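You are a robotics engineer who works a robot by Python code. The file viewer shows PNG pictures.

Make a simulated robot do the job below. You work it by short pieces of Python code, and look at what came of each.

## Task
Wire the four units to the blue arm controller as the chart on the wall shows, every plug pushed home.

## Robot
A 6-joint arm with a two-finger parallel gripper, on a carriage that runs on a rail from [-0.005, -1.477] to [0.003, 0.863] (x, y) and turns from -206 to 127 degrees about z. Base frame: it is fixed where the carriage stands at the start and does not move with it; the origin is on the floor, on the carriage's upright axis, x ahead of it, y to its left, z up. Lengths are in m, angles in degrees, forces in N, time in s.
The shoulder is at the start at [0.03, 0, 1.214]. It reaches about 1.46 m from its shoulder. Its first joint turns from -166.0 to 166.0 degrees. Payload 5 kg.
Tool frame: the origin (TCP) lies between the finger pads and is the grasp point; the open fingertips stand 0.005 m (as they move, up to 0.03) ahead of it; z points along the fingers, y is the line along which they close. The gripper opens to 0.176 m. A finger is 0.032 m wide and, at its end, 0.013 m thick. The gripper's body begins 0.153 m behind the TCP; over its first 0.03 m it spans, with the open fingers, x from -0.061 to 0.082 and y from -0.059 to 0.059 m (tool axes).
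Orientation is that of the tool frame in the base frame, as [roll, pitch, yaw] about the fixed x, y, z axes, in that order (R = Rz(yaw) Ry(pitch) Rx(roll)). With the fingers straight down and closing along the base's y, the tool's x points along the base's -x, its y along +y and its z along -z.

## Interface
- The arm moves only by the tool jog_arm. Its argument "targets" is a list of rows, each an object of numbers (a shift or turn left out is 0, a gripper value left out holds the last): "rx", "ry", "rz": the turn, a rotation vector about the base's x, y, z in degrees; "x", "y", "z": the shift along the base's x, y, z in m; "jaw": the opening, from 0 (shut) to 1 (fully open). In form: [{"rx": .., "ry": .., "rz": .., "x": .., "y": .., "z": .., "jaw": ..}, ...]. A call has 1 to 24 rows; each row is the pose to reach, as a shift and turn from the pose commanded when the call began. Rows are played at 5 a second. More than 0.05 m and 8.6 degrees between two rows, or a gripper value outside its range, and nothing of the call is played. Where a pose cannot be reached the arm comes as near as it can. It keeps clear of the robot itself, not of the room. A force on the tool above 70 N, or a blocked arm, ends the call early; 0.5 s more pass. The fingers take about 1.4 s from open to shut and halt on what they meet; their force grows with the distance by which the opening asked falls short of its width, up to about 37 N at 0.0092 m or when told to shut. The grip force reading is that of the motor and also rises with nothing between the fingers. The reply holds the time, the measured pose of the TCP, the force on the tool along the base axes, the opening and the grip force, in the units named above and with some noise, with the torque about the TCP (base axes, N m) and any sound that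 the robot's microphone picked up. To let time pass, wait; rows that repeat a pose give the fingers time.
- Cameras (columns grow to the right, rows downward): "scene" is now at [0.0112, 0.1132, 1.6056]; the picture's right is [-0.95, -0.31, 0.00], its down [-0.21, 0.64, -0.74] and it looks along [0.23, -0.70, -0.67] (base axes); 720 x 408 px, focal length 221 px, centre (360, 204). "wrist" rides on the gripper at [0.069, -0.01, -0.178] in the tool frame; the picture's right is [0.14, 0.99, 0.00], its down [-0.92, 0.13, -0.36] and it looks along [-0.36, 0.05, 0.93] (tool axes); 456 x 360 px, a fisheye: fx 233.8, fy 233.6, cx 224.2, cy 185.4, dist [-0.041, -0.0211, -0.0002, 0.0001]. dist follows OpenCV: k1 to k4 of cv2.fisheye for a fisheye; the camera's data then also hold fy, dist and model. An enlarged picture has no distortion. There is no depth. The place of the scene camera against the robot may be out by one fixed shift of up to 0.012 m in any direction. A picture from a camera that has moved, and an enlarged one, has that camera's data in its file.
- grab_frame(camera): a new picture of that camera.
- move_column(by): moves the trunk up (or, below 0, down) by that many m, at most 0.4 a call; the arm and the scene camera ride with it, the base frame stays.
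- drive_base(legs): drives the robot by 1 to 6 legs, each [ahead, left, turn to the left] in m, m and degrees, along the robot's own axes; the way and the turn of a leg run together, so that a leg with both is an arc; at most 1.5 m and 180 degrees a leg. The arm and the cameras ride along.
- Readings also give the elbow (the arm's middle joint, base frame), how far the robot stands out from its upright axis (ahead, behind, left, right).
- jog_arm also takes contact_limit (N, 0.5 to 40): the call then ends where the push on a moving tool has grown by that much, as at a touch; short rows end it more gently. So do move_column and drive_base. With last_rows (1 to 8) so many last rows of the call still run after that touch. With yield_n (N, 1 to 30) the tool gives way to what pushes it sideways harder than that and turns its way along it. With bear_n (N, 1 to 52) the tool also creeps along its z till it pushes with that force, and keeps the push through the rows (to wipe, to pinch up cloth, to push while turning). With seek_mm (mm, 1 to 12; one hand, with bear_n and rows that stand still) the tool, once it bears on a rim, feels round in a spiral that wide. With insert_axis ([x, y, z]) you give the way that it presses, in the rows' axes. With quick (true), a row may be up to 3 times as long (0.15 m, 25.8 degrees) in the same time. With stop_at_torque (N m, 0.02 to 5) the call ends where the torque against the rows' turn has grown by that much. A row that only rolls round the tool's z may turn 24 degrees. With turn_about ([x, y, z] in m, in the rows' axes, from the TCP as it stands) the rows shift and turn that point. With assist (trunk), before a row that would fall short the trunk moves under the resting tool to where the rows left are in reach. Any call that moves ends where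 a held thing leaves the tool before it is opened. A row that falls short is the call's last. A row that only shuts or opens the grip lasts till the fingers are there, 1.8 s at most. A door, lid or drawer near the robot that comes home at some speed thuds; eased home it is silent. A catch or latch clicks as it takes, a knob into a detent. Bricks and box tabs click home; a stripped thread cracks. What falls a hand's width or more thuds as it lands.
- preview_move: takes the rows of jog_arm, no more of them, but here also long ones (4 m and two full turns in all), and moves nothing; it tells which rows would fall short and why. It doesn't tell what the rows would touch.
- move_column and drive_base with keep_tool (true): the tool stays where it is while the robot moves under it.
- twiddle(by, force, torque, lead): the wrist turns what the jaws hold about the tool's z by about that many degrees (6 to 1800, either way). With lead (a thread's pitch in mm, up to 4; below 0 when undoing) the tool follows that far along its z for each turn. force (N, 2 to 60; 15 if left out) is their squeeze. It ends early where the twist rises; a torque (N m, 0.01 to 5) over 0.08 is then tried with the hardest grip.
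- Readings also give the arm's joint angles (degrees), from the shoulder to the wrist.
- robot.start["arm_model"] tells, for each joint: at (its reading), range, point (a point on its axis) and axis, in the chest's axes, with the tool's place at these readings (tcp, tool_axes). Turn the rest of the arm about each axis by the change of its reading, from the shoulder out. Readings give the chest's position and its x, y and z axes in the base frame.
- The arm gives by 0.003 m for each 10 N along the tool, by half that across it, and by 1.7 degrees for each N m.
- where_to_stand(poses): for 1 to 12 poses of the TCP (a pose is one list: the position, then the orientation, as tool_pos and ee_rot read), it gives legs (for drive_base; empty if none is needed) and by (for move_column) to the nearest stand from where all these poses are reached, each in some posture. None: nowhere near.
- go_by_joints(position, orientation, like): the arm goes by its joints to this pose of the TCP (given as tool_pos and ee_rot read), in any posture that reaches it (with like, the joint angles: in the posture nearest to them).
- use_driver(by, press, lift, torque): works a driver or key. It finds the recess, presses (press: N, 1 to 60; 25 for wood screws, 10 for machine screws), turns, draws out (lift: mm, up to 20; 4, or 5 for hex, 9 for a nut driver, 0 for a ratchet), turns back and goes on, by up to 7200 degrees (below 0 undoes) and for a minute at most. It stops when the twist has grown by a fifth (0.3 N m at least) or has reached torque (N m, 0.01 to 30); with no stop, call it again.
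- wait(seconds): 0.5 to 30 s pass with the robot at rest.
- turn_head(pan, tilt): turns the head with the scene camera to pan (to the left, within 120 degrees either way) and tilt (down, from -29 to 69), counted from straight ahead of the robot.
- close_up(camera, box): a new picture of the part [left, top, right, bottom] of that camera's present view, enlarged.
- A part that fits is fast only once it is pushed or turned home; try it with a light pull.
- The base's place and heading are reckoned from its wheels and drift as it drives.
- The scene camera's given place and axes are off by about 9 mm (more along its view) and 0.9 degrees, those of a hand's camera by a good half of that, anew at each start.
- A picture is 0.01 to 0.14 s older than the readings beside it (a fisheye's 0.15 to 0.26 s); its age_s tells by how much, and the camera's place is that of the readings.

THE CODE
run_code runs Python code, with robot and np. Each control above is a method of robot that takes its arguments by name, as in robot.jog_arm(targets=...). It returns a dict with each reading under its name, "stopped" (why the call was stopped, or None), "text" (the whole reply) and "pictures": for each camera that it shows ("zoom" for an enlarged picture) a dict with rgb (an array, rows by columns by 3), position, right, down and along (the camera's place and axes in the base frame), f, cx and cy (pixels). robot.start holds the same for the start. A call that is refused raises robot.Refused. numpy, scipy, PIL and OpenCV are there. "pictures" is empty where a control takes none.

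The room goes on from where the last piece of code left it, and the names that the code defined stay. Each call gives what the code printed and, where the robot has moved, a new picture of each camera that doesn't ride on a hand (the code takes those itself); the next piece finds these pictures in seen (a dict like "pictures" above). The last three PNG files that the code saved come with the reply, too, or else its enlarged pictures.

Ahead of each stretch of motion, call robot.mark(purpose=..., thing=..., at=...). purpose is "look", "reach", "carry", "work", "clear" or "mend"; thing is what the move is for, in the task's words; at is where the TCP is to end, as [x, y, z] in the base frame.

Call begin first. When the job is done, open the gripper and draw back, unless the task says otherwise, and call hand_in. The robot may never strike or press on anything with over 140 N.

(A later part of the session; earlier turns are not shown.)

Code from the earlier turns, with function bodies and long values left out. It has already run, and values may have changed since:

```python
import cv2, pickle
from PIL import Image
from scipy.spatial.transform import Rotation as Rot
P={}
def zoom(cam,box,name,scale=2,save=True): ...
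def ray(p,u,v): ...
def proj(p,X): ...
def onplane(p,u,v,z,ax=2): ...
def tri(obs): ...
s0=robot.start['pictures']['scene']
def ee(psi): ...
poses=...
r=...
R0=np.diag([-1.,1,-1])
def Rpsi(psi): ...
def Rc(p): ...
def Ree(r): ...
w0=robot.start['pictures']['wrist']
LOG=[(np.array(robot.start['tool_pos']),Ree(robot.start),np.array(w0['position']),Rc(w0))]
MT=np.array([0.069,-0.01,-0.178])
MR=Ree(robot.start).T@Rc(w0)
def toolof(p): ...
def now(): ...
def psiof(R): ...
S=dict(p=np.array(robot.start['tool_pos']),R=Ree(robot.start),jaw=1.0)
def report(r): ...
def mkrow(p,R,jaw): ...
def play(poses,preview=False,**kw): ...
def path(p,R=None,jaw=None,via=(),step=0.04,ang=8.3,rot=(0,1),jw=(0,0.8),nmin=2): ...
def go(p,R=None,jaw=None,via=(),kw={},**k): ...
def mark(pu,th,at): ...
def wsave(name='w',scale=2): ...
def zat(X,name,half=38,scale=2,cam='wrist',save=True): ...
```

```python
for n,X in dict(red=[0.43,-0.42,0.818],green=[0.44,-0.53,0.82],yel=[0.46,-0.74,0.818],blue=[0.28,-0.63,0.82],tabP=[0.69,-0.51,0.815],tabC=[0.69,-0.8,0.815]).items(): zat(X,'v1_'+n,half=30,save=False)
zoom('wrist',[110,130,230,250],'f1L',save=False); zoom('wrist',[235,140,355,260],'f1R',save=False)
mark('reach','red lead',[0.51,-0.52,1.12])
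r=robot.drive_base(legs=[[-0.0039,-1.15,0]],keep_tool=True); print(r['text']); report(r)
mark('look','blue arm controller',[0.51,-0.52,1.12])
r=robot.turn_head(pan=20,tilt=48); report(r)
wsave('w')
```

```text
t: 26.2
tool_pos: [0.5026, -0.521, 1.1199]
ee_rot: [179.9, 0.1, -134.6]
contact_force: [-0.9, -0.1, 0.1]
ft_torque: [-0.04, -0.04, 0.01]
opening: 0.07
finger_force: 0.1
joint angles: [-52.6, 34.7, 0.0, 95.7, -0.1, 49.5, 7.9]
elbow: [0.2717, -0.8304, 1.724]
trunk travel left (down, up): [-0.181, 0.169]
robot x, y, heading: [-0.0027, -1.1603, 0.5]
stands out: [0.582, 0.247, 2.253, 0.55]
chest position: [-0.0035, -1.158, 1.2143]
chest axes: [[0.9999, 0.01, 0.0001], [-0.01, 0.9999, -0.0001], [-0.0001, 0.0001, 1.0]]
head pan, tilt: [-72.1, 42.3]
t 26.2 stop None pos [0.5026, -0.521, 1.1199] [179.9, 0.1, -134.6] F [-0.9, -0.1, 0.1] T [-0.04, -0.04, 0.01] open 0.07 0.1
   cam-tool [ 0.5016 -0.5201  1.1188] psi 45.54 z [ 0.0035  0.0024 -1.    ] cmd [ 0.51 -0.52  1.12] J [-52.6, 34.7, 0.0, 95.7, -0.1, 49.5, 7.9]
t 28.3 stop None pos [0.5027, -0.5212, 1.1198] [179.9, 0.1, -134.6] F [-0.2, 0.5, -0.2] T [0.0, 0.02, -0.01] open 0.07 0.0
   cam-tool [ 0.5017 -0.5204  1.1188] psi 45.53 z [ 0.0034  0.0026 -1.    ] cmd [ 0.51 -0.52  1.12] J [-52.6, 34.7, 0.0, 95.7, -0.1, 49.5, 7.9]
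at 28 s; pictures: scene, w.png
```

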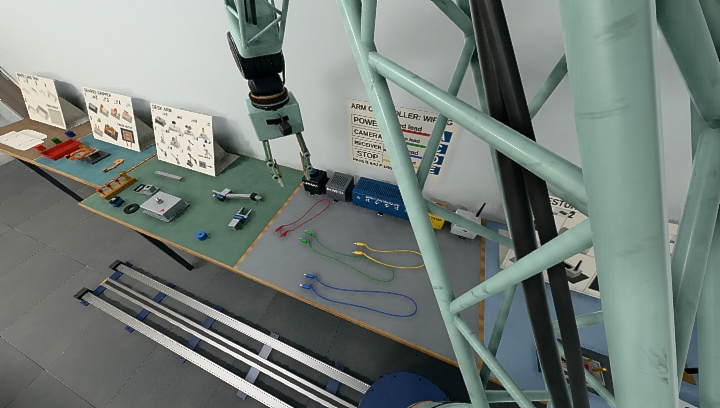

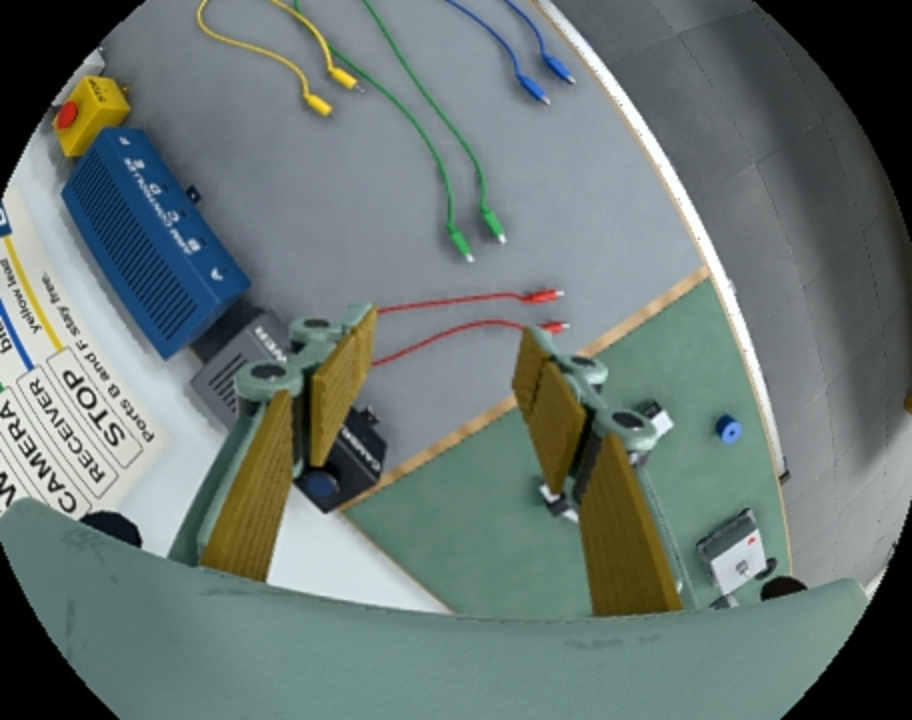

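```python
for n,X in dict(red=[0.43,-0.42,0.818],green=[0.44,-0.53,0.82],yel=[0.46,-0.74,0.818],blue=[0.28,-0.63,0.82],tabP=[0.69,-0.45,0.815],tabC=[0.69,-0.8,0.83],A=[0.70,-0.70,0.85]).items(): zat(X,'v2_'+n,half=30,save=False)
P['v2']=P['w']
def sync(): S['p'],S['R']=now()
sync()
mark('reach','red lead',[0.434,-0.441,0.93])
go([0.434,-0.441,0.93],Rpsi(157),jaw=0.024/0.176,via=[[0.44,-0.45,1.05]])
wsave('v3')
zat([0.42,-0.425,0.818],'v3_red',half=45)
zoom('wrist',[170,130,280,240],'f3')
```

```text
t 31.6 stop None pos [0.4362, -0.4413, 0.9303] [-180.0, -0.1, -23.1] F [0.4, 0.1, 0.0] T [0.02, 0.04, -0.02] open 0.0251 0.1
   cam-tool [ 0.4353 -0.4423  0.9312] psi 157.11 z [ 0.      0.0023 -1.    ] cmd [ 0.434 -0.441  0.93 ] J [-59.8, 47.8, 0.0, 96.2, -0.2, 36.0, -96.5]
   > joints allow a turn about the tool's z of: [270.0, -70.0]
at 32 s; pictures: scene, v3.png, v3_red.png, f3.png
```

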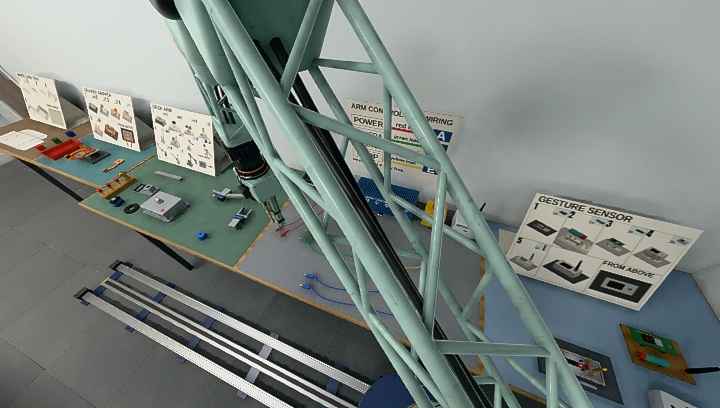

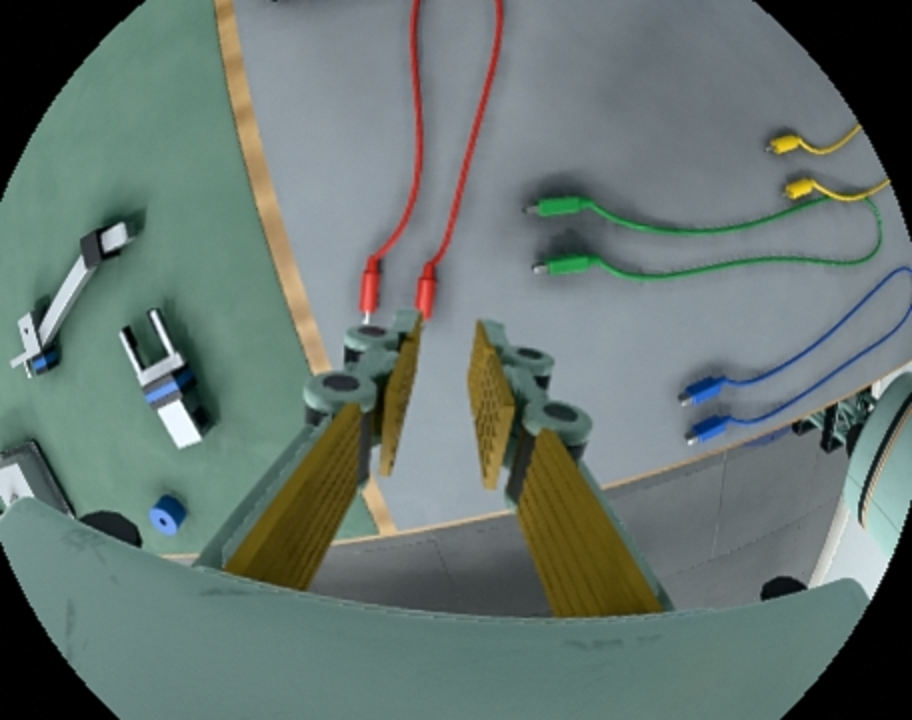

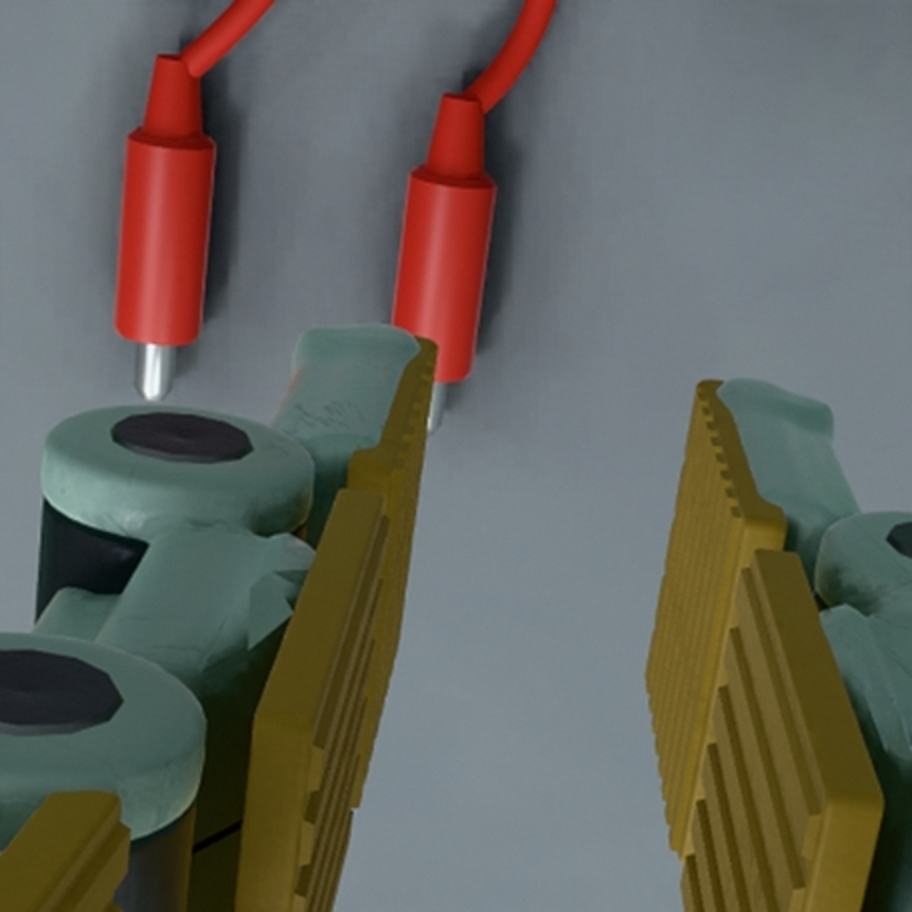

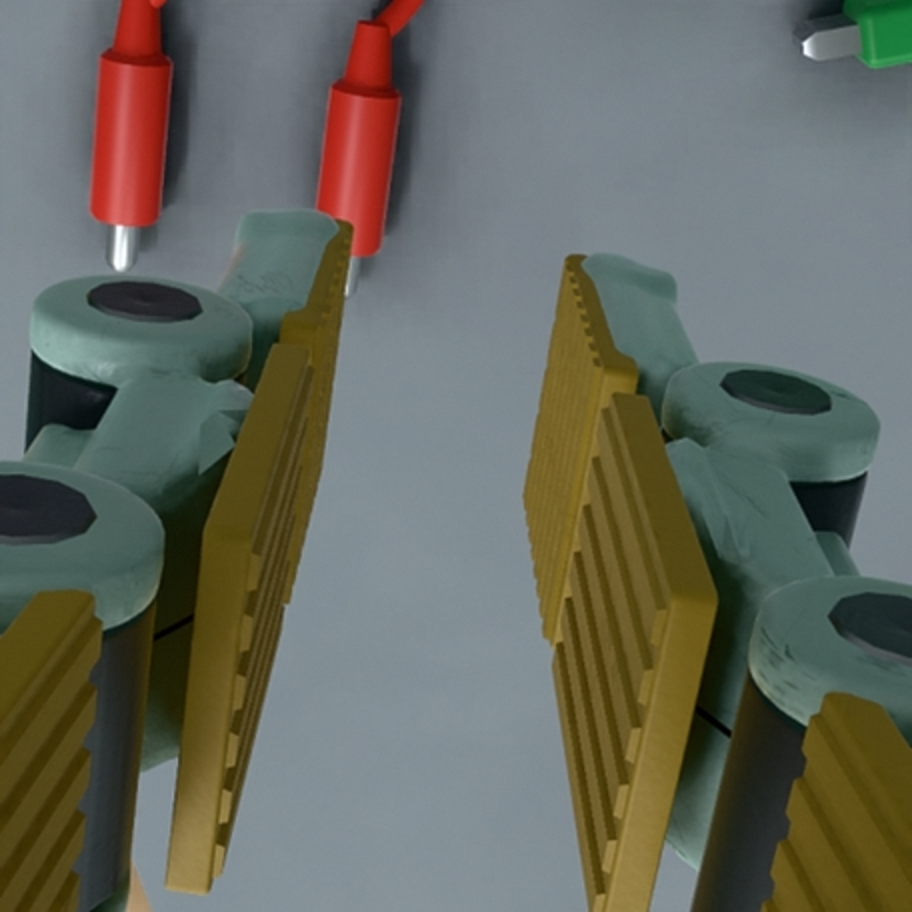

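```python
for n,X in dict(green=[0.44,-0.53,0.82],yel=[0.46,-0.74,0.818],blue=[0.28,-0.63,0.82]).items(): zat(X,'v3_'+n,half=34,save=False)
from scipy import ndimage as ndi
def cmask(p,col):
    h=cv2.cvtColor(np.ascontiguousarray(p['rgb']),cv2.COLOR_RGB2HSV).astype(int); H,Sa,V=h[...,0],h[...,1],h[...,2]
    m={'red':(H<8)|(H>172),'green':(H>55)&(H<82),'yel':(H>18)&(H<34)&(V>120),'blue':(H>100)&(H<116)}[col]
    return m&(Sa>(140 if col=='blue' else 110))&(V>50)
def bodies(p,col,rad=0.0039):
    o,d=ray(p,228,228); X=o+d*(0.82-o[2])/d[2]; dep=(X-o)@p['along']; k=max(2,int(round(rad*p['f']/dep)))
    m=cv2.morphologyEx(ndi.binary_fill_holes(cmask(p,col)).astype(np.uint8),cv2.MORPH_OPEN,cv2.getStructuringElement(cv2.MORPH_ELLIPSE,(2*k+1,2*k+1)))
    l,n=ndi.label(m); out=[]
    for i in range(1,n+1):
        v,u=np.nonzero(l==i); out.append((u.mean(),v.mean(),len(u)))
    return out,m
tiles=[]
for v in ['v0','v1','v2','v3']:
    row=[]
    for c in ['red','green','yel','blue']:
        p=P[v+'_'+c]; b,m=bodies(p,c); im=p['rgb'].copy()
        cv2.drawContours(im,cv2.findContours(m,cv2.RETR_LIST,cv2.CHAIN_APPROX_NONE)[0],-1,(255,255,255),1); row.append(im)
        print(v,c,[(round(u,1),round(w,1),a,onplane(p,u,w,0.82)) for u,w,a in b])
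    tiles.append(np.hstack(row))
Image.fromarray(np.vstack(tiles)).save('m.png')
```

```text
v0 red [(np.float64(168.8), np.float64(193.0), 1871, array([ 0.4233, -0.4398,  0.82  ])), (np.float64(241.5), np.float64(229.6), 1821, array([ 0.4372, -0.4063,  0.82  ]))]
v0 green [(np.float64(221.6), np.float64(173.7), 3405, array([ 0.4216, -0.5341,  0.82  ])), (np.float64(200.5), np.float64(252.4), 3281, array([ 0.4595, -0.5369,  0.82  ]))]
v0 yel [(np.float64(217.8), np.float64(175.7), 1850, array([ 0.4444, -0.7534,  0.82  ])), (np.float64(233.5), np.float64(249.6), 1793, array([ 0.4817, -0.7461,  0.82  ]))]
v0 blue [(np.float64(228.1), np.float64(181.9), 3982, array([ 0.2653, -0.6332,  0.82  ])), (np.float64(234.0), np.float64(289.3), 3948, array([ 0.3026, -0.6277,  0.82  ]))]
v1 red [(np.float64(148.7), np.float64(232.1), 3608, array([ 0.4443, -0.4346,  0.82  ])), (np.float64(175.5), np.float64(341.3), 2807, array([ 0.4564, -0.4004,  0.82  ]))]
v1 green [(np.float64(210.4), np.float64(251.0), 3498, array([ 0.4426, -0.53  ,  0.82  ])), (np.float64(102.1), np.float64(322.7), 3218, array([ 0.4812, -0.533 ,  0.82  ]))]
v1 yel [(np.float64(221.2), np.float64(259.1), 1952, array([ 0.4683, -0.7509,  0.82  ])), (np.float64(170.4), np.float64(336.7), 1805, array([ 0.5063, -0.7435,  0.82  ]))]
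v1 blue [(np.float64(188.5), np.float64(281.4), 2322, array([ 0.2848, -0.6314,  0.82  ])), (np.float64(129.4), np.float64(348.7), 2018, array([ 0.3227, -0.6257,  0.82  ]))]
v2 red [(np.float64(156.5), np.float64(221.7), 3633, array([ 0.441 , -0.4356,  0.82  ])), (np.float64(196.0), np.float64(328.4), 1763, array([ 0.4491, -0.3998,  0.82  ]))]
v2 green [(np.float64(219.0), np.float64(238.9), 3616, array([ 0.4389, -0.5314,  0.82  ])), (np.float64(108.8), np.float64(310.6), 3353, array([ 0.4777, -0.5343,  0.82  ]))]
v2 yel [(np.float64(226.6), np.float64(248.8), 2123, array([ 0.464 , -0.7522,  0.82  ])), (np.float64(174.4), np.float64(327.3), 1953, array([ 0.502 , -0.7446,  0.82  ]))]
v2 blue [(np.float64(196.3), np.float64(271.8), 2500, array([ 0.2802, -0.6322,  0.82  ])), (np.float64(134.4), np.float64(340.6), 2113, array([ 0.3184, -0.6265,  0.82  ]))]
v3 red [(np.float64(82.1), np.float64(113.5), 4813, array([ 0.4612, -0.3972,  0.82  ])), (np.float64(221.9), np.float64(122.4), 3868, array([ 0.4497, -0.4311,  0.82  ]))]
v3 green [(np.float64(163.8), np.float64(46.9), 7390, array([ 0.4829, -0.528 ,  0.82  ])), (np.float64(176.7), np.float64(229.9), 6875, array([ 0.4453, -0.5244,  0.82  ]))]
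v3 yel [(np.float64(198.5), np.float64(342.6), 338, array([ 0.509 , -0.7321,  0.82  ])), (np.float64(201.7), np.float64(380.9), 316, array([ 0.4721, -0.7393,  0.82  ]))]
v3 blue [(np.float64(142.3), np.float64(94.1), 3850, array([ 0.3295, -0.6164,  0.82  ])), (np.float64(161.7), np.float64(180.3), 3735, array([ 0.2928, -0.6216,  0.82  ]))]
at 32 s; pictures: m.png
```

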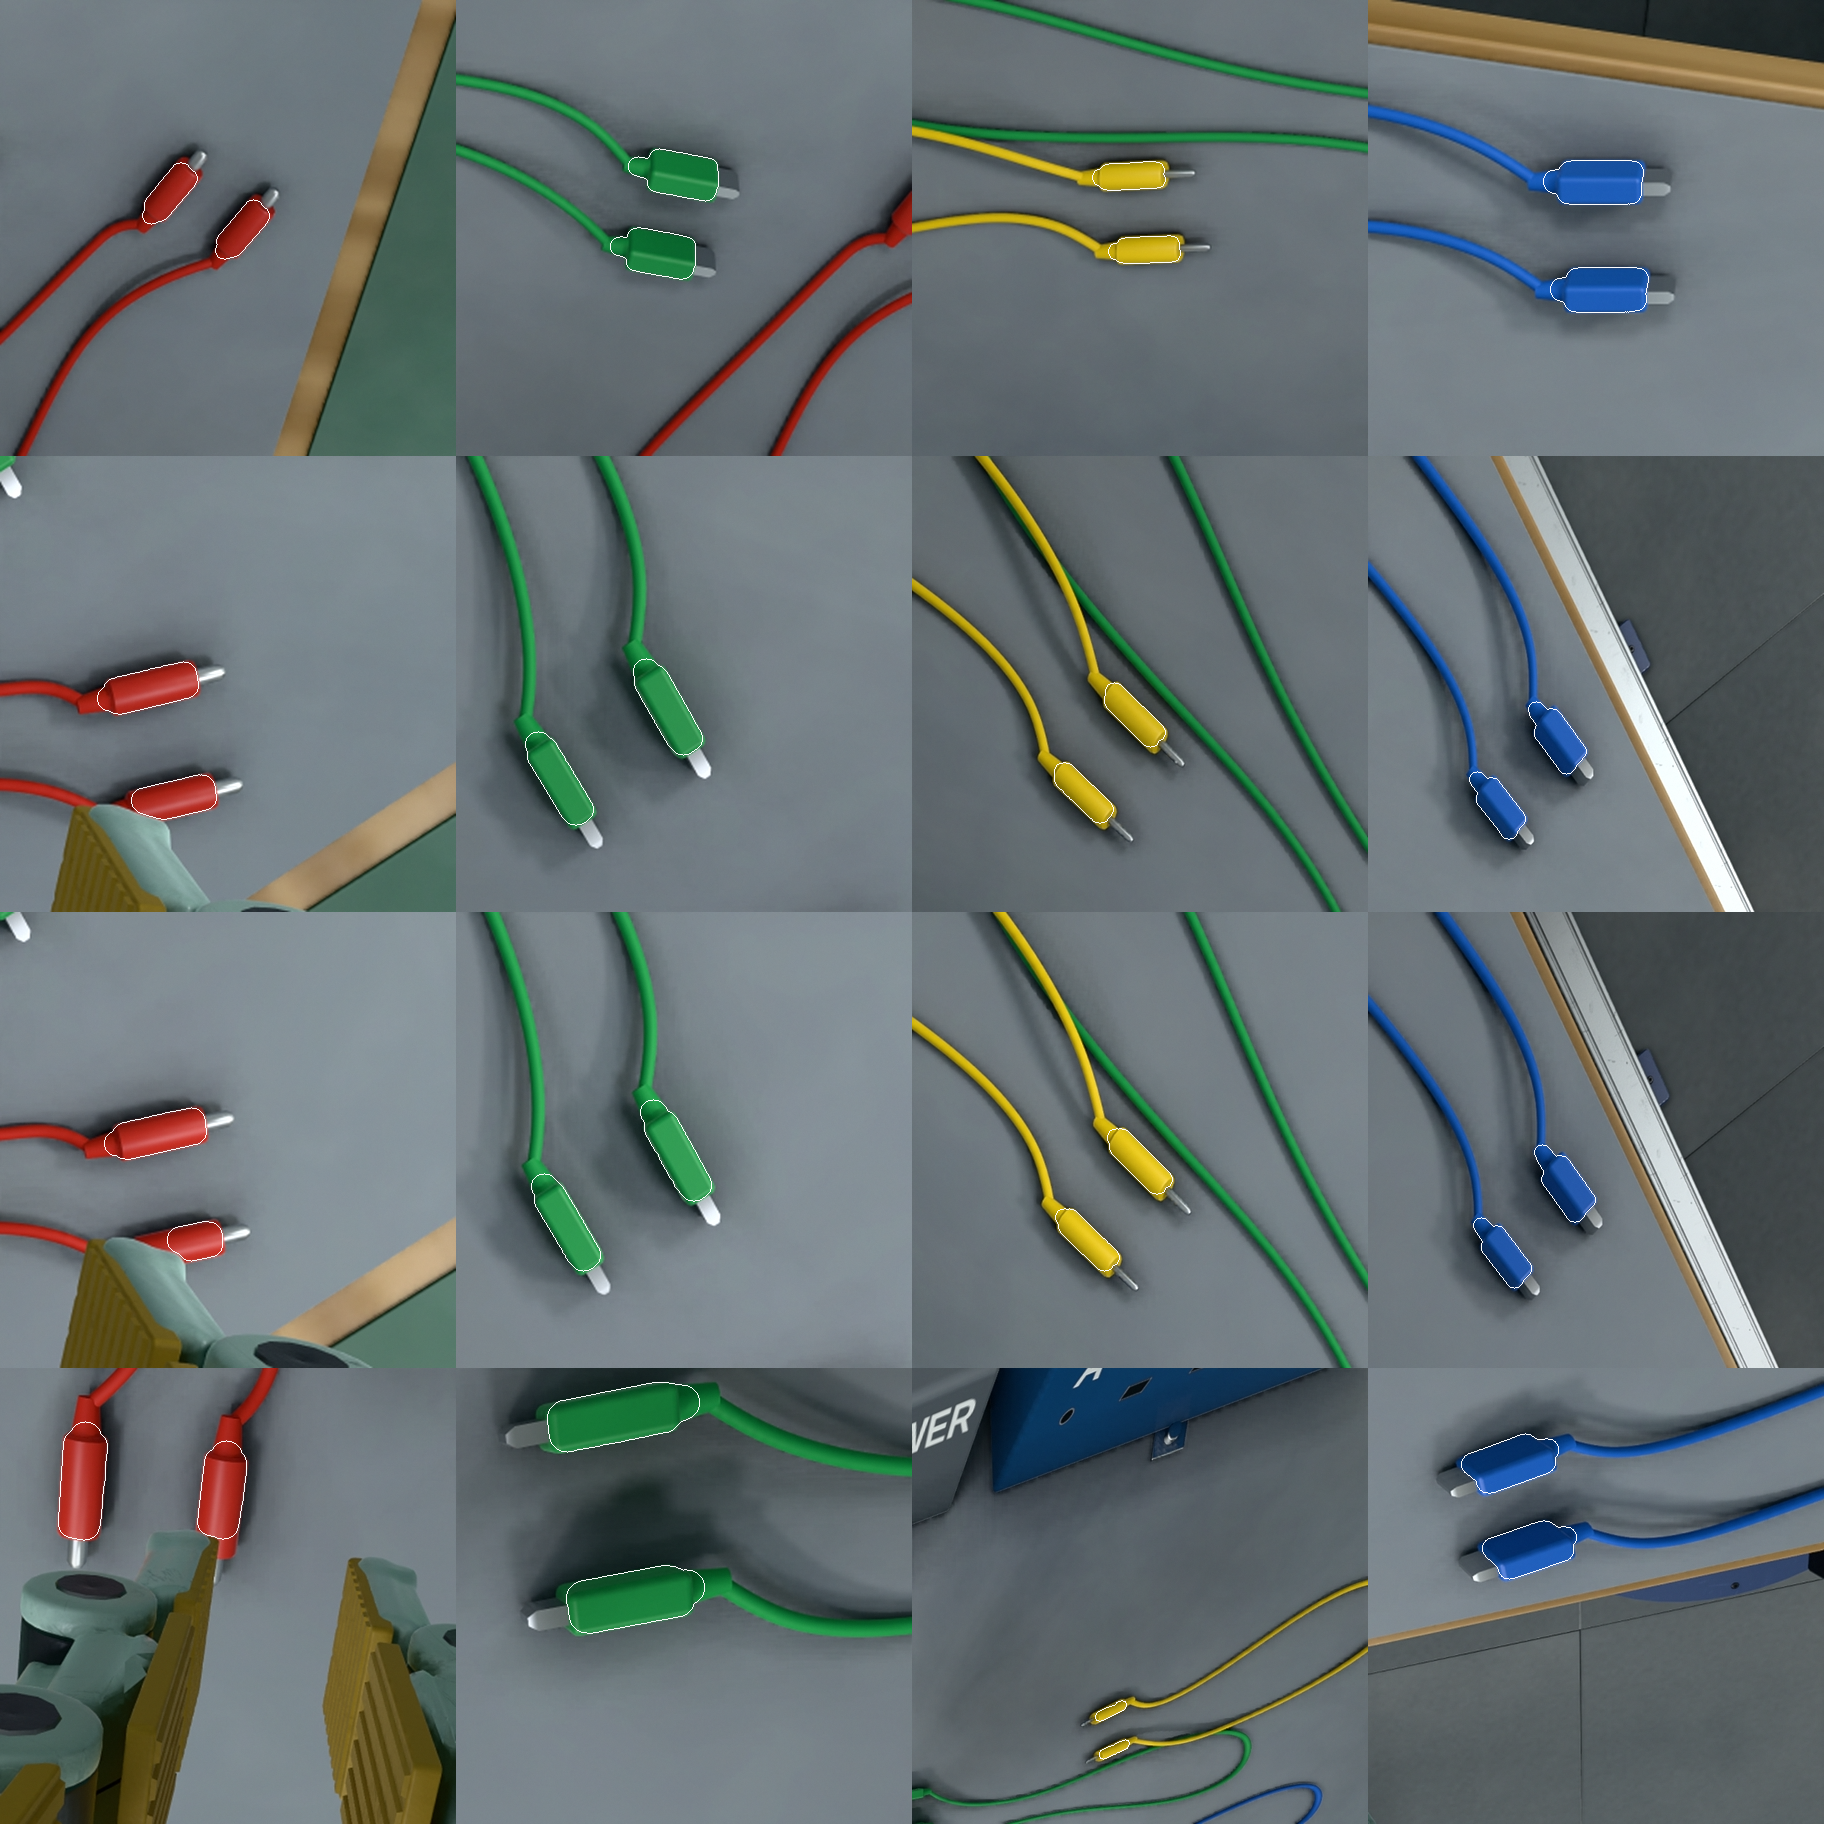

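```python
from scipy.optimize import least_squares
OBS=[]
def add(pic,**kw):
    for k,(u,v) in kw.items(): OBS.append((pic,k,u,v))
add('v0_red',r1t=(202,153),r1r=(144,228),r2t=(274,191),r2r=(215,264))
add('v0_green',g1t=(283,193),g1r=(171,164),g2t=(259,271),g2r=(151,243))
add('v0_yel',y1t=(283,173),y1r=(171,180),y2t=(298,247),y2r=(187,252))
add('v0_blue',b1t=(303,188),b1r=(163,183),b2t=(306,297),b2r=(170,291))
add('v1_red',r1t=(225,216),r1r=(80,250),r2t=(242,329))
add('v1_green',g1t=(251,321),g1r=(176,191),g2t=(143,391),g2r=(69,264))
add('v1_yel',y1t=(271,309),y1r=(181,220),y2t=(220,383),y2r=(131,301))
add('v1_blue',b1t=(223,321),b1r=(165,248),b2t=(163,387),b2r=(106,317))
add('v2_red',r1t=(234,206),r1r=(87,239),r2t=(250,320))
add('v2_green',g1t=(260,312),g1r=(186,181),g2t=(150,381),g2r=(77,253))
add('v2_yel',y1t=(278,300),y1r=(187,210),y2t=(225,377),y2r=(135,290))
add('v2_blue',b1t=(231,315),b1r=(171,236),b2t=(168,382),b2r=(110,308))
add('v3_red',r2t=(76.5,200.5),r2r=(86,28),r1r=(231,48))
add('v3_green',g2t=(50,71),g2r=(262,28),g1t=(72,251),g1r=(273,215))
add('v3_yel',y2t=(170,357),y2r=(221,332),y1t=(174,395),y1r=(225,371))
add('v3_blue',b2t=(83,126),b2r=(205,74),b1t=(105,210),b1r=(222,162))
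CAL=np.zeros(6)
def cor(p,cal=None):
    cal=CAL if cal is None else cal
    t,R=toolof(p); C=R@Rot.from_rotvec(cal[3:]).as_matrix()@MR
    q=dict(p); q['position']=t+R@(MT+cal[:3]); q['right'],q['down'],q['along']=C.T; return q
def intool(p,cal=None):
    cal=CAL if cal is None else cal
    C=Rot.from_rotvec(cal[3:]).as_matrix()@MR
    q=dict(p); q['position']=MT+cal[:3]; q['right'],q['down'],q['along']=C.T; return q
def bundle(extra=None,verbose=True):
    names=sorted({o[1] for o in OBS if sum(q[1]==o[1] for q in OBS)>1}); views=sorted({o[0].split('_')[0] for o in OBS})
    ob=[o for o in OBS if o[1] in names]
    X0=[tri([(P[a],u,v) for a,k,u,v in ob if k==n])[0] for n in names]
    T=[toolof(P[o[0]]) for o in ob]; tt=np.array([a for a,b in T]); RR=np.array([b for a,b in T])
    dc=np.array([[(u-P[a]['cx'])/P[a]['f'],(v-P[a]['cy'])/P[a]['f'],1] for a,k,u,v in ob]); dc/=np.linalg.norm(dc,axis=1)[:,None]
    iv=np.array([views.index(o[0].split('_')[0]) for o in ob]); ix=np.array([names.index(o[1]) for o in ob]); pre=np.array([o[0].split('_')[0] in('v0','v1') for o in ob])
    nv=len(views)
    def f(z,parts=False):
        cal=z[:6]; dr=z[6:9]; pv=z[9:9+6*nv].reshape(-1,6); X=z[9+6*nv:].reshape(-1,3)
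        o=tt+RR@(MT+cal[:3])+pv[iv,:3]; d=np.einsum('nij,nj->ni',RR,dc@(Rot.from_rotvec(cal[3:]).as_matrix()@MR).T); d=d+np.cross(pv[iv,3:],d)
        Rd=Rot.from_euler('z',dr[2]).as_matrix(); c=np.array([0.45,-0.6,0])
        o[pre]=(o[pre]-c)@Rd.T+c+[dr[0],dr[1],0]; d[pre]=d[pre]@Rd.T
        e=np.cross(X[ix]-o,d)
        if parts: return e
        return np.r_[e.ravel()/0.0004,cal[:3]/0.004,cal[3:]/0.006,dr/0.01,pv[:,:3].ravel()/0.0005,pv[:,3:].ravel()/0.001,extra(cal,dict(zip(names,X))) if extra else []]
    s=least_squares(f,np.r_[np.zeros(9+6*nv),np.ravel(X0)],loss='soft_l1',x_scale=1e-3)
    sd=np.sqrt(np.diag(np.linalg.inv(s.jac.T@s.jac)))
    X=dict(zip(names,s.x[9+6*nv:].reshape(-1,3)))
    print('cal',s.x[:3],np.degrees(s.x[3:6]),'sd',sd[:3],np.degrees(sd[3:6]),'drift',s.x[6:9],'rms',np.sqrt((f(s.x,True)**2).sum(1).mean()))
    if verbose:
        for i,v in enumerate(views): print(v,s.x[9+6*i:15+6*i])
        for n in names: print(n,X[n])
    return s.x[:6],X
CAL,XX=bundle()
q=intool(P['f3'])
for n,(u,v,y) in dict(Rn=(567,258,.0125),Rf=(524,497,.0125),Rn2=(604,372,.0125),Rf2=(547,643,.0125),Ln=(353,226,-.0125),Lf=(322,470,-.0125)).items(): print(n,onplane(q,u/2,v/2,0.03),onplane(q,u/2,v/2,y,1))
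```

```text
cal [ 0.0003 -0.0008 -0.    ] [-0.0373 -0.4955 -0.6426] sd [0.0012 0.0012 0.004 ] [0.139  0.1248 0.205 ] drift [-0.0029 -0.0006 -0.0001] rms 0.0004883945794204836
v0 [ 0.0003  0.0001  0.0005  0.0006 -0.0037  0.0004]
v1 [-0.0003 -0.0001  0.     -0.0004  0.0008 -0.0002]
v2 [ 0.     -0.0001  0.     -0.0003 -0.0002  0.0018]
v3 [-0.      0.0001 -0.0006  0.0003 -0.0002 -0.0022]
b1r [ 0.2814 -0.6537  0.8027]
b1t [ 0.2745 -0.6084  0.8067]
b2r [ 0.3205 -0.6472  0.8031]
b2t [ 0.3139 -0.6022  0.807 ]
g1r [ 0.4392 -0.5481  0.8033]
g1t [ 0.4428 -0.5024  0.8074]
g2r [ 0.4789 -0.5506  0.8034]
g2t [ 0.4825 -0.5052  0.8075]
r1r [ 0.4624 -0.4356  0.8011]
r1t [ 0.4193 -0.4185  0.8028]
r2r [ 0.4774 -0.3997  0.8008]
r2t [ 0.4338 -0.3833  0.803 ]
y1r [ 0.4747 -0.7775  0.8009]
y1t [ 0.464  -0.7286  0.7993]
y2r [ 0.5142 -0.7699  0.7993]
y2t [ 0.5037 -0.7204  0.7993]
Rn [0.0146 0.0112 0.03  ] [0.0115 0.0125 0.0419]
Rf [-0.0157  0.0112  0.03  ] [-0.0208  0.0125  0.0426]
Rn2 [0.0016 0.0179 0.03  ] [ 0.0144  0.0125 -0.0093]
Rf2 [-0.0349  0.0172  0.03  ] [-0.0173  0.0125 -0.0051]
Ln [ 0.0148 -0.0138  0.03  ] [ 0.0383 -0.0125 -0.0597]
Lf [-0.0158 -0.0136  0.03  ] [ 0.0179 -0.0125 -0.0523]
at 32 s; pictures: none, as the robot has not moved
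```

```python
def extra(cal,X):
    q=intool(P['f3'],cal)
    c=np.array([onplane(q,u/2,v/2,0.03) for u,v in [(567,258),(524,497),(353,226),(322,470)]])
    return np.r_[c.mean(0)[:2]/0.0003,(c[0,1]+c[1,1]-c[2,1]-c[3,1]-0.05)/0.0008,(c[0,0]+c[1,0]-c[2,0]-c[3,0])/0.0008,(c[0,1]-c[1,1]+c[2,1]-c[3,1])/0.0004]
CAL,XX=bundle(extra)
q=cor(P['v3_red']); zc=0.801
pts={n:onplane(q,u/2,v/2,zc) for n,(u,v) in dict(tip=(153,401),shL=(116,333),shR=(201,340),bL=(128,140),bR=(216,147),rear=(172,57),pinL=(136,365),pinR=(174,368),b1L=(411,178),b1R=(497,187),sh1R=(472,376),m1L=(393,315),m1R=(479,326),rear1=(462,96)).items()}
for n in pts: print(n,pts[n])
N=np.linalg.norm
print('dia',N(pts['shL']-pts['shR']),'len',N(pts['shL']-pts['bL']),'pin',N(pts['tip']-(pts['shL']+pts['shR'])/2),N(pts['pinL']-pts['pinR']))
for a,b in [('m1L','b1L'),('sh1R','b1R'),('tip','rear')]: d=pts[a]-pts[b]; print(np.degrees(np.arctan2(d[1],d[0])))
qq=intool(P['f3'])
for n,(u,v) in dict(kL=(143,301),kR=(776,391)).items():
    for x in (0.016,0.018,0.02): print(n,onplane(qq,u/2,v/2,x,0))
zat([0.435,-0.44,0.93],'sc',half=60,cam='scene')
```

```text
cal [0.0006 0.0006 0.0003] [ 0.0505 -0.4835 -0.5864] sd [0.0009 0.0006 0.0019] [0.1274 0.1152 0.1714] drift [-0.0026 -0.0013 -0.0007] rms 0.0004932320735042075
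v0 [ 0.0003  0.0001  0.0005  0.0007 -0.0034  0.0003]
v1 [-0.0003 -0.0001 -0.0001 -0.0004  0.0008 -0.0001]
v2 [ 0.0002 -0.0005 -0.     -0.0009 -0.0005  0.0014]
v3 [-0.0002  0.0005 -0.0003  0.0004  0.     -0.0031]
b1r [ 0.2809 -0.6538  0.8026]
b1t [ 0.2741 -0.6086  0.8065]
b2r [ 0.32   -0.6474  0.8029]
b2t [ 0.3134 -0.6024  0.8069]
g1r [ 0.4387 -0.5486  0.8031]
g1t [ 0.4424 -0.5029  0.8072]
g2r [ 0.4784 -0.5511  0.8031]
g2t [ 0.4821 -0.5057  0.8072]
r1r [ 0.4621 -0.4362  0.8007]
r1t [ 0.419  -0.4189  0.8024]
r2r [ 0.4772 -0.4003  0.8002]
r2t [ 0.4336 -0.3838  0.8026]
y1r [ 0.4739 -0.778   0.8008]
y1t [ 0.4633 -0.7291  0.7993]
y2r [ 0.5134 -0.7704  0.7992]
y2t [ 0.503  -0.7209  0.7992]
tip [ 0.4328 -0.3838  0.801 ]
shL [ 0.4434 -0.3819  0.801 ]
shR [ 0.4395 -0.393   0.801 ]
bL [ 0.4682 -0.3919  0.801 ]
bR [ 0.4643 -0.4031  0.801 ]
rear [ 0.4771 -0.401   0.801 ]
pinL [ 0.4383 -0.3831  0.801 ]
pinR [ 0.4366 -0.3881  0.801 ]
b1L [ 0.4538 -0.4274  0.801 ]
b1R [ 0.4497 -0.4384  0.801 ]
sh1R [ 0.4251 -0.4281  0.801 ]
m1L [ 0.4362 -0.4198  0.801 ]
m1R [ 0.4317 -0.4309  0.801 ]
rear1 [ 0.4626 -0.437   0.801 ]
dia 0.011798101811641131 len 0.026794322247262754 pin 0.009372490671502283 0.005300372542453929
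156.70493052823122
157.44918175731567
158.75696991731434
kL [ 0.016  -0.0305 -0.0112]
kL [ 0.018  -0.0297 -0.0174]
kL [ 0.02   -0.0289 -0.0236]
kR [ 0.016   0.0298 -0.0114]
kR [ 0.018   0.0284 -0.0176]
kR [ 0.02    0.0269 -0.0238]
at 32 s; pictures: sc.png
```

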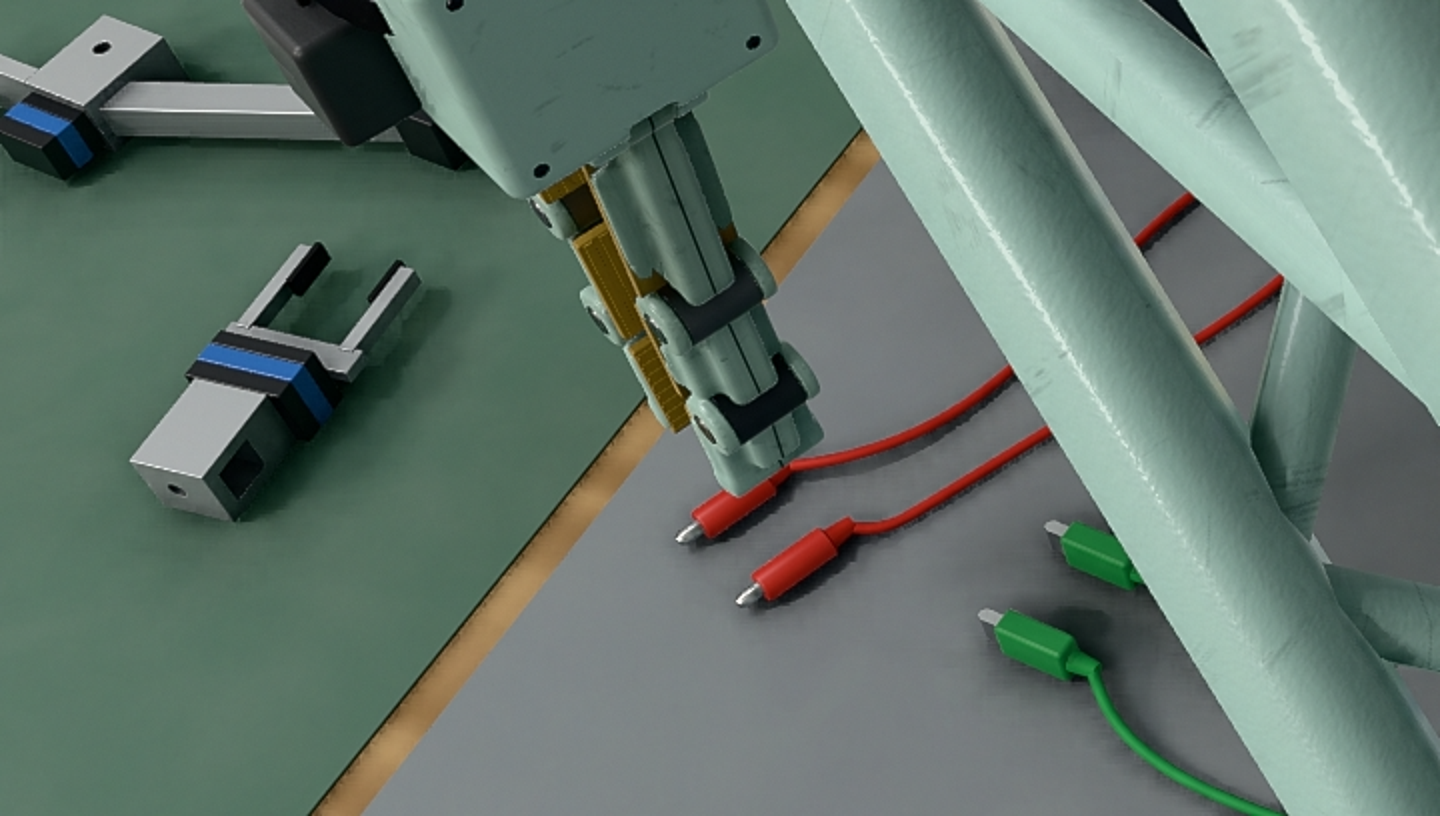

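```python
qq=intool(P['w4'])
for x in (0.016,0.018,0.019,0.02,0.022): print(onplane(qq,352/3,291/3,x,0), onplane(qq,585/3,250/3,0.0153,0))
Image.fromarray(np.hstack([P['f1L']['rgb'],P['f1R']['rgb']])).resize((1824,912),Image.BICUBIC).save('m.png')
zat([0.44,-0.425,0.80],'sc_red',half=20,cam='scene')
```

```text
[ 0.016  -0.1041 -0.036 ] [ 0.0153 -0.0859  0.0066]
[ 0.018  -0.1006 -0.0413] [ 0.0153 -0.0859  0.0066]
[ 0.019  -0.0988 -0.0439] [ 0.0153 -0.0859  0.0066]
[ 0.02   -0.097  -0.0466] [ 0.0153 -0.0859  0.0066]
[ 0.022  -0.0935 -0.0519] [ 0.0153 -0.0859  0.0066]
at 32 s; pictures: m.png, sc_red.png
```

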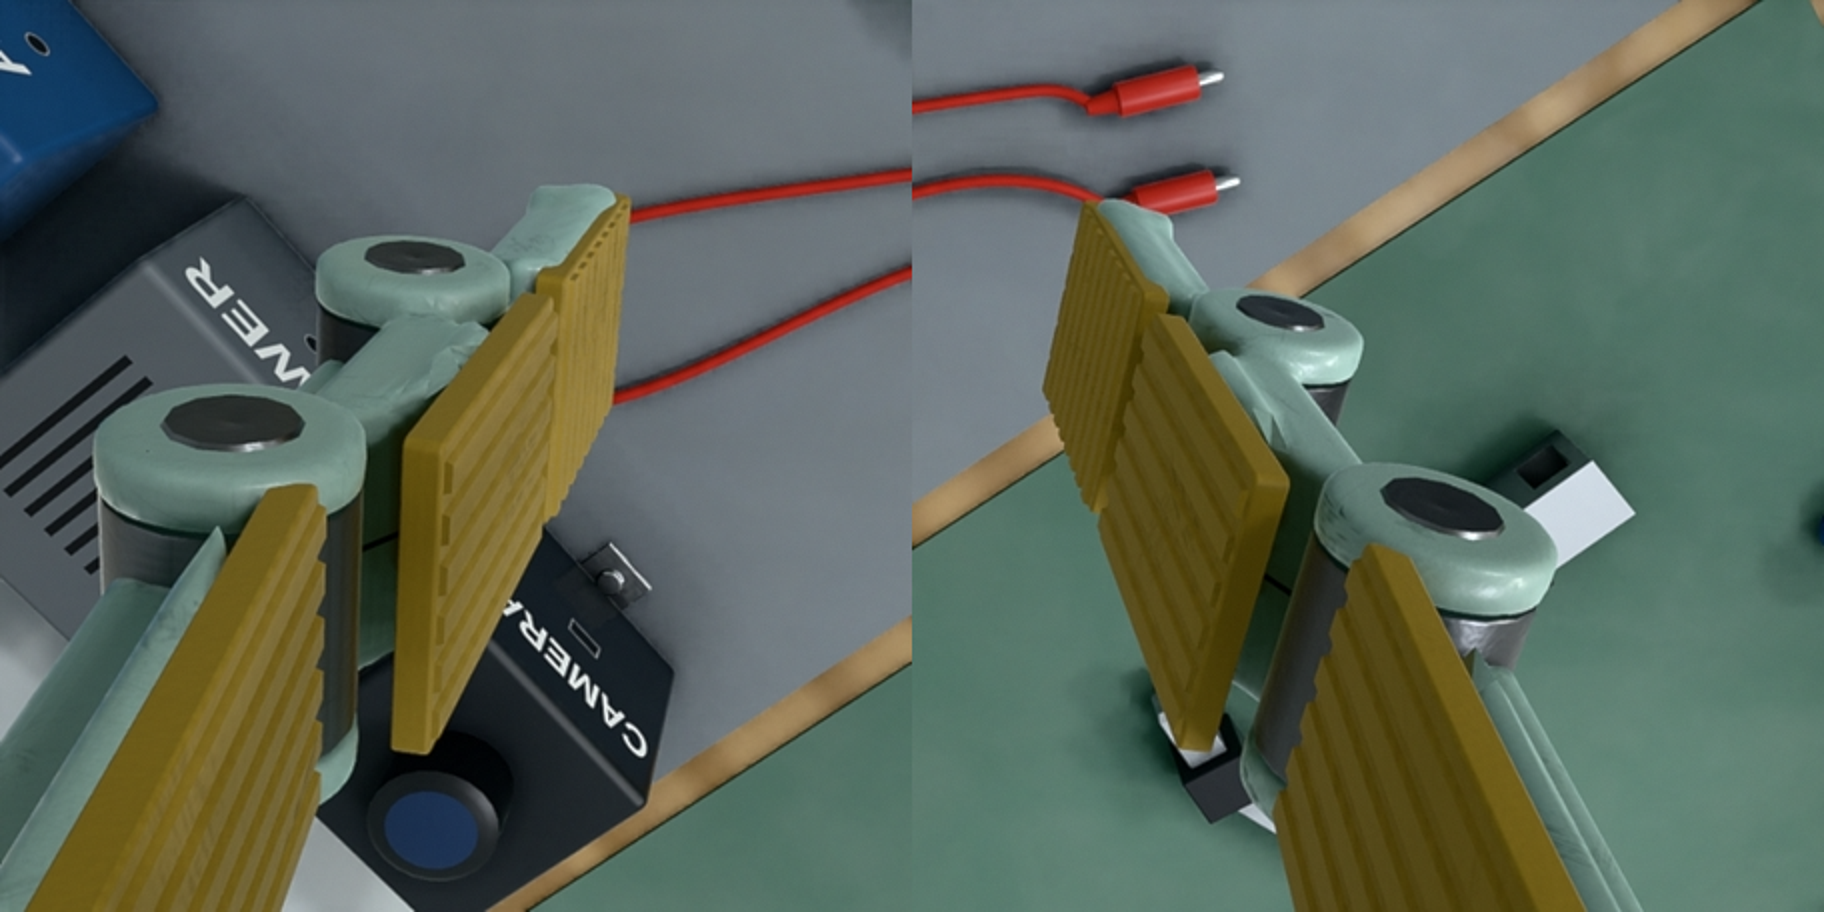

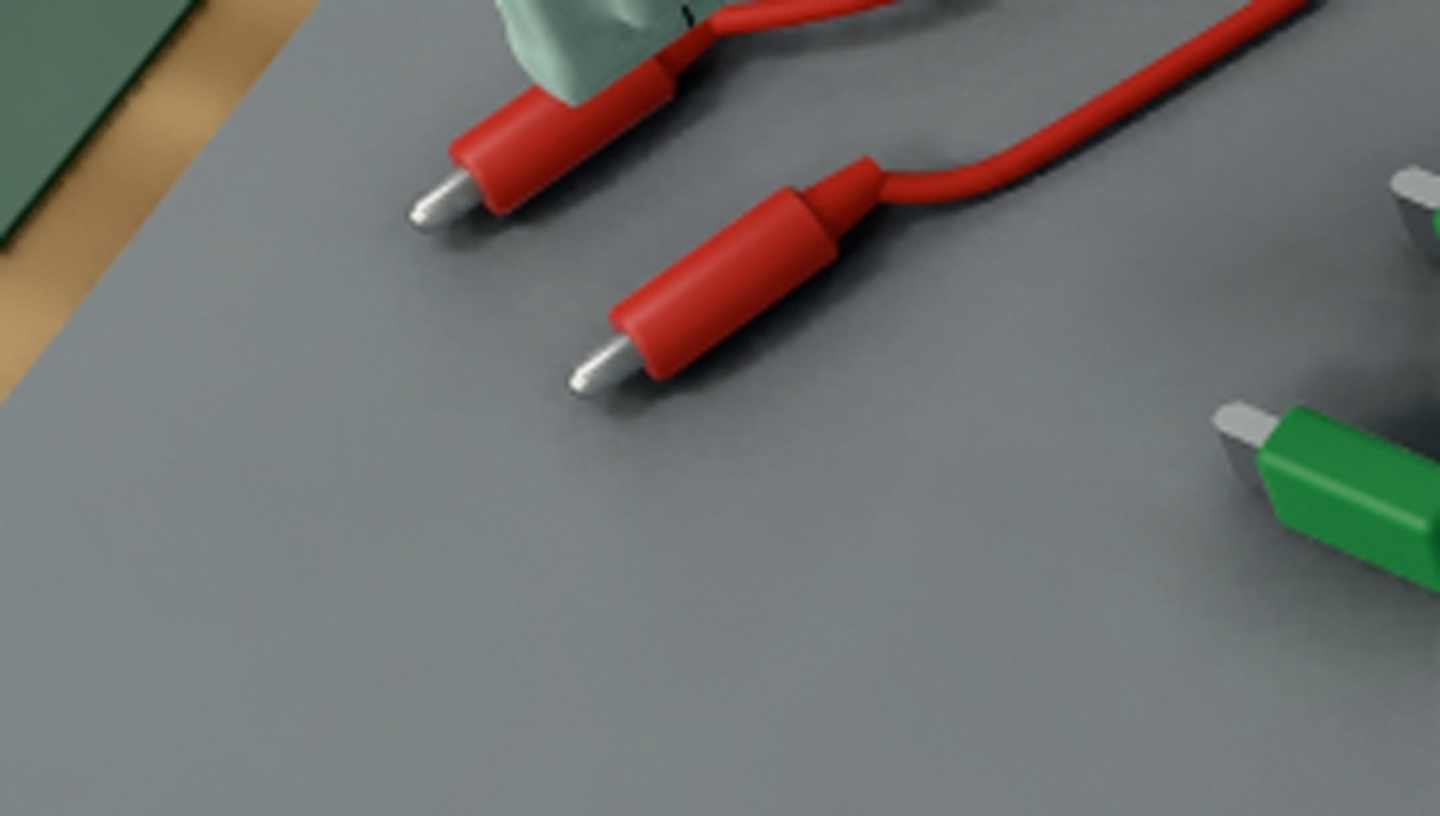

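```python
sync()
g=np.array([0.4467,-0.4307,0.826])
mark('reach','red lead',g)
go(g+[0,0,0.008],Rpsi(157.3),via=[g+[0,0,0.06]],step=0.03)
r=go(g,kw=dict(contact_limit=3),step=0.002)
zat([0.44,-0.42,0.801],'v4_red',half=50)
zat([0.46,-0.525,0.801],'v4_green',half=45)
zat([0.30,-0.625,0.801],'v4_blue',half=30,save=False)
```

```text
t 32.8 stop None pos [0.4463, -0.4313, 0.834] [179.9, -0.3, -23.2] F [0.3, -1.1, -0.9] T [0.05, -0.01, 0.02] open 0.0251 0.0
   cam-tool [ 0.446  -0.4324  0.8339] psi 156.86 z [ 0.0002 -0.0054 -1.    ] cmd [ 0.4467 -0.4307  0.834 ] J [-59.5, 55.4, 0.0, 93.7, -0.5, 31.1, -96.3]
   > joints allow a turn about the tool's z of: [270.0, -70.0]
t 34.0 stop stopped in row 4: the force on the tool changed by as much as was asked; the commanded pose now lies on the row's line, as far along as the tool got pos [0.4459, -0.4301, 0.8318] [-180.0, -0.4, -23.2] F [-0.4, 0.5, 1.7] T [0.02, 0.0, -0.02] open 0.0251 0.1
   cam-tool [ 0.4456 -0.4307  0.8313] psi 156.95 z [ 0.0023 -0.0018 -1.    ] cmd [ 0.4456 -0.4307  0.8313] J [-59.5, 55.5, 0.0, 93.8, -0.5, 30.7, -96.3]
   > joints allow a turn about the tool's z of: [270.0, -70.0]
   > stopped in row 4: the force on the tool changed by as much as was asked; the commanded pose now lies on the row's line, as far along as the tool got
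at 34 s; pictures: scene, v4_red.png, v4_green.png
```

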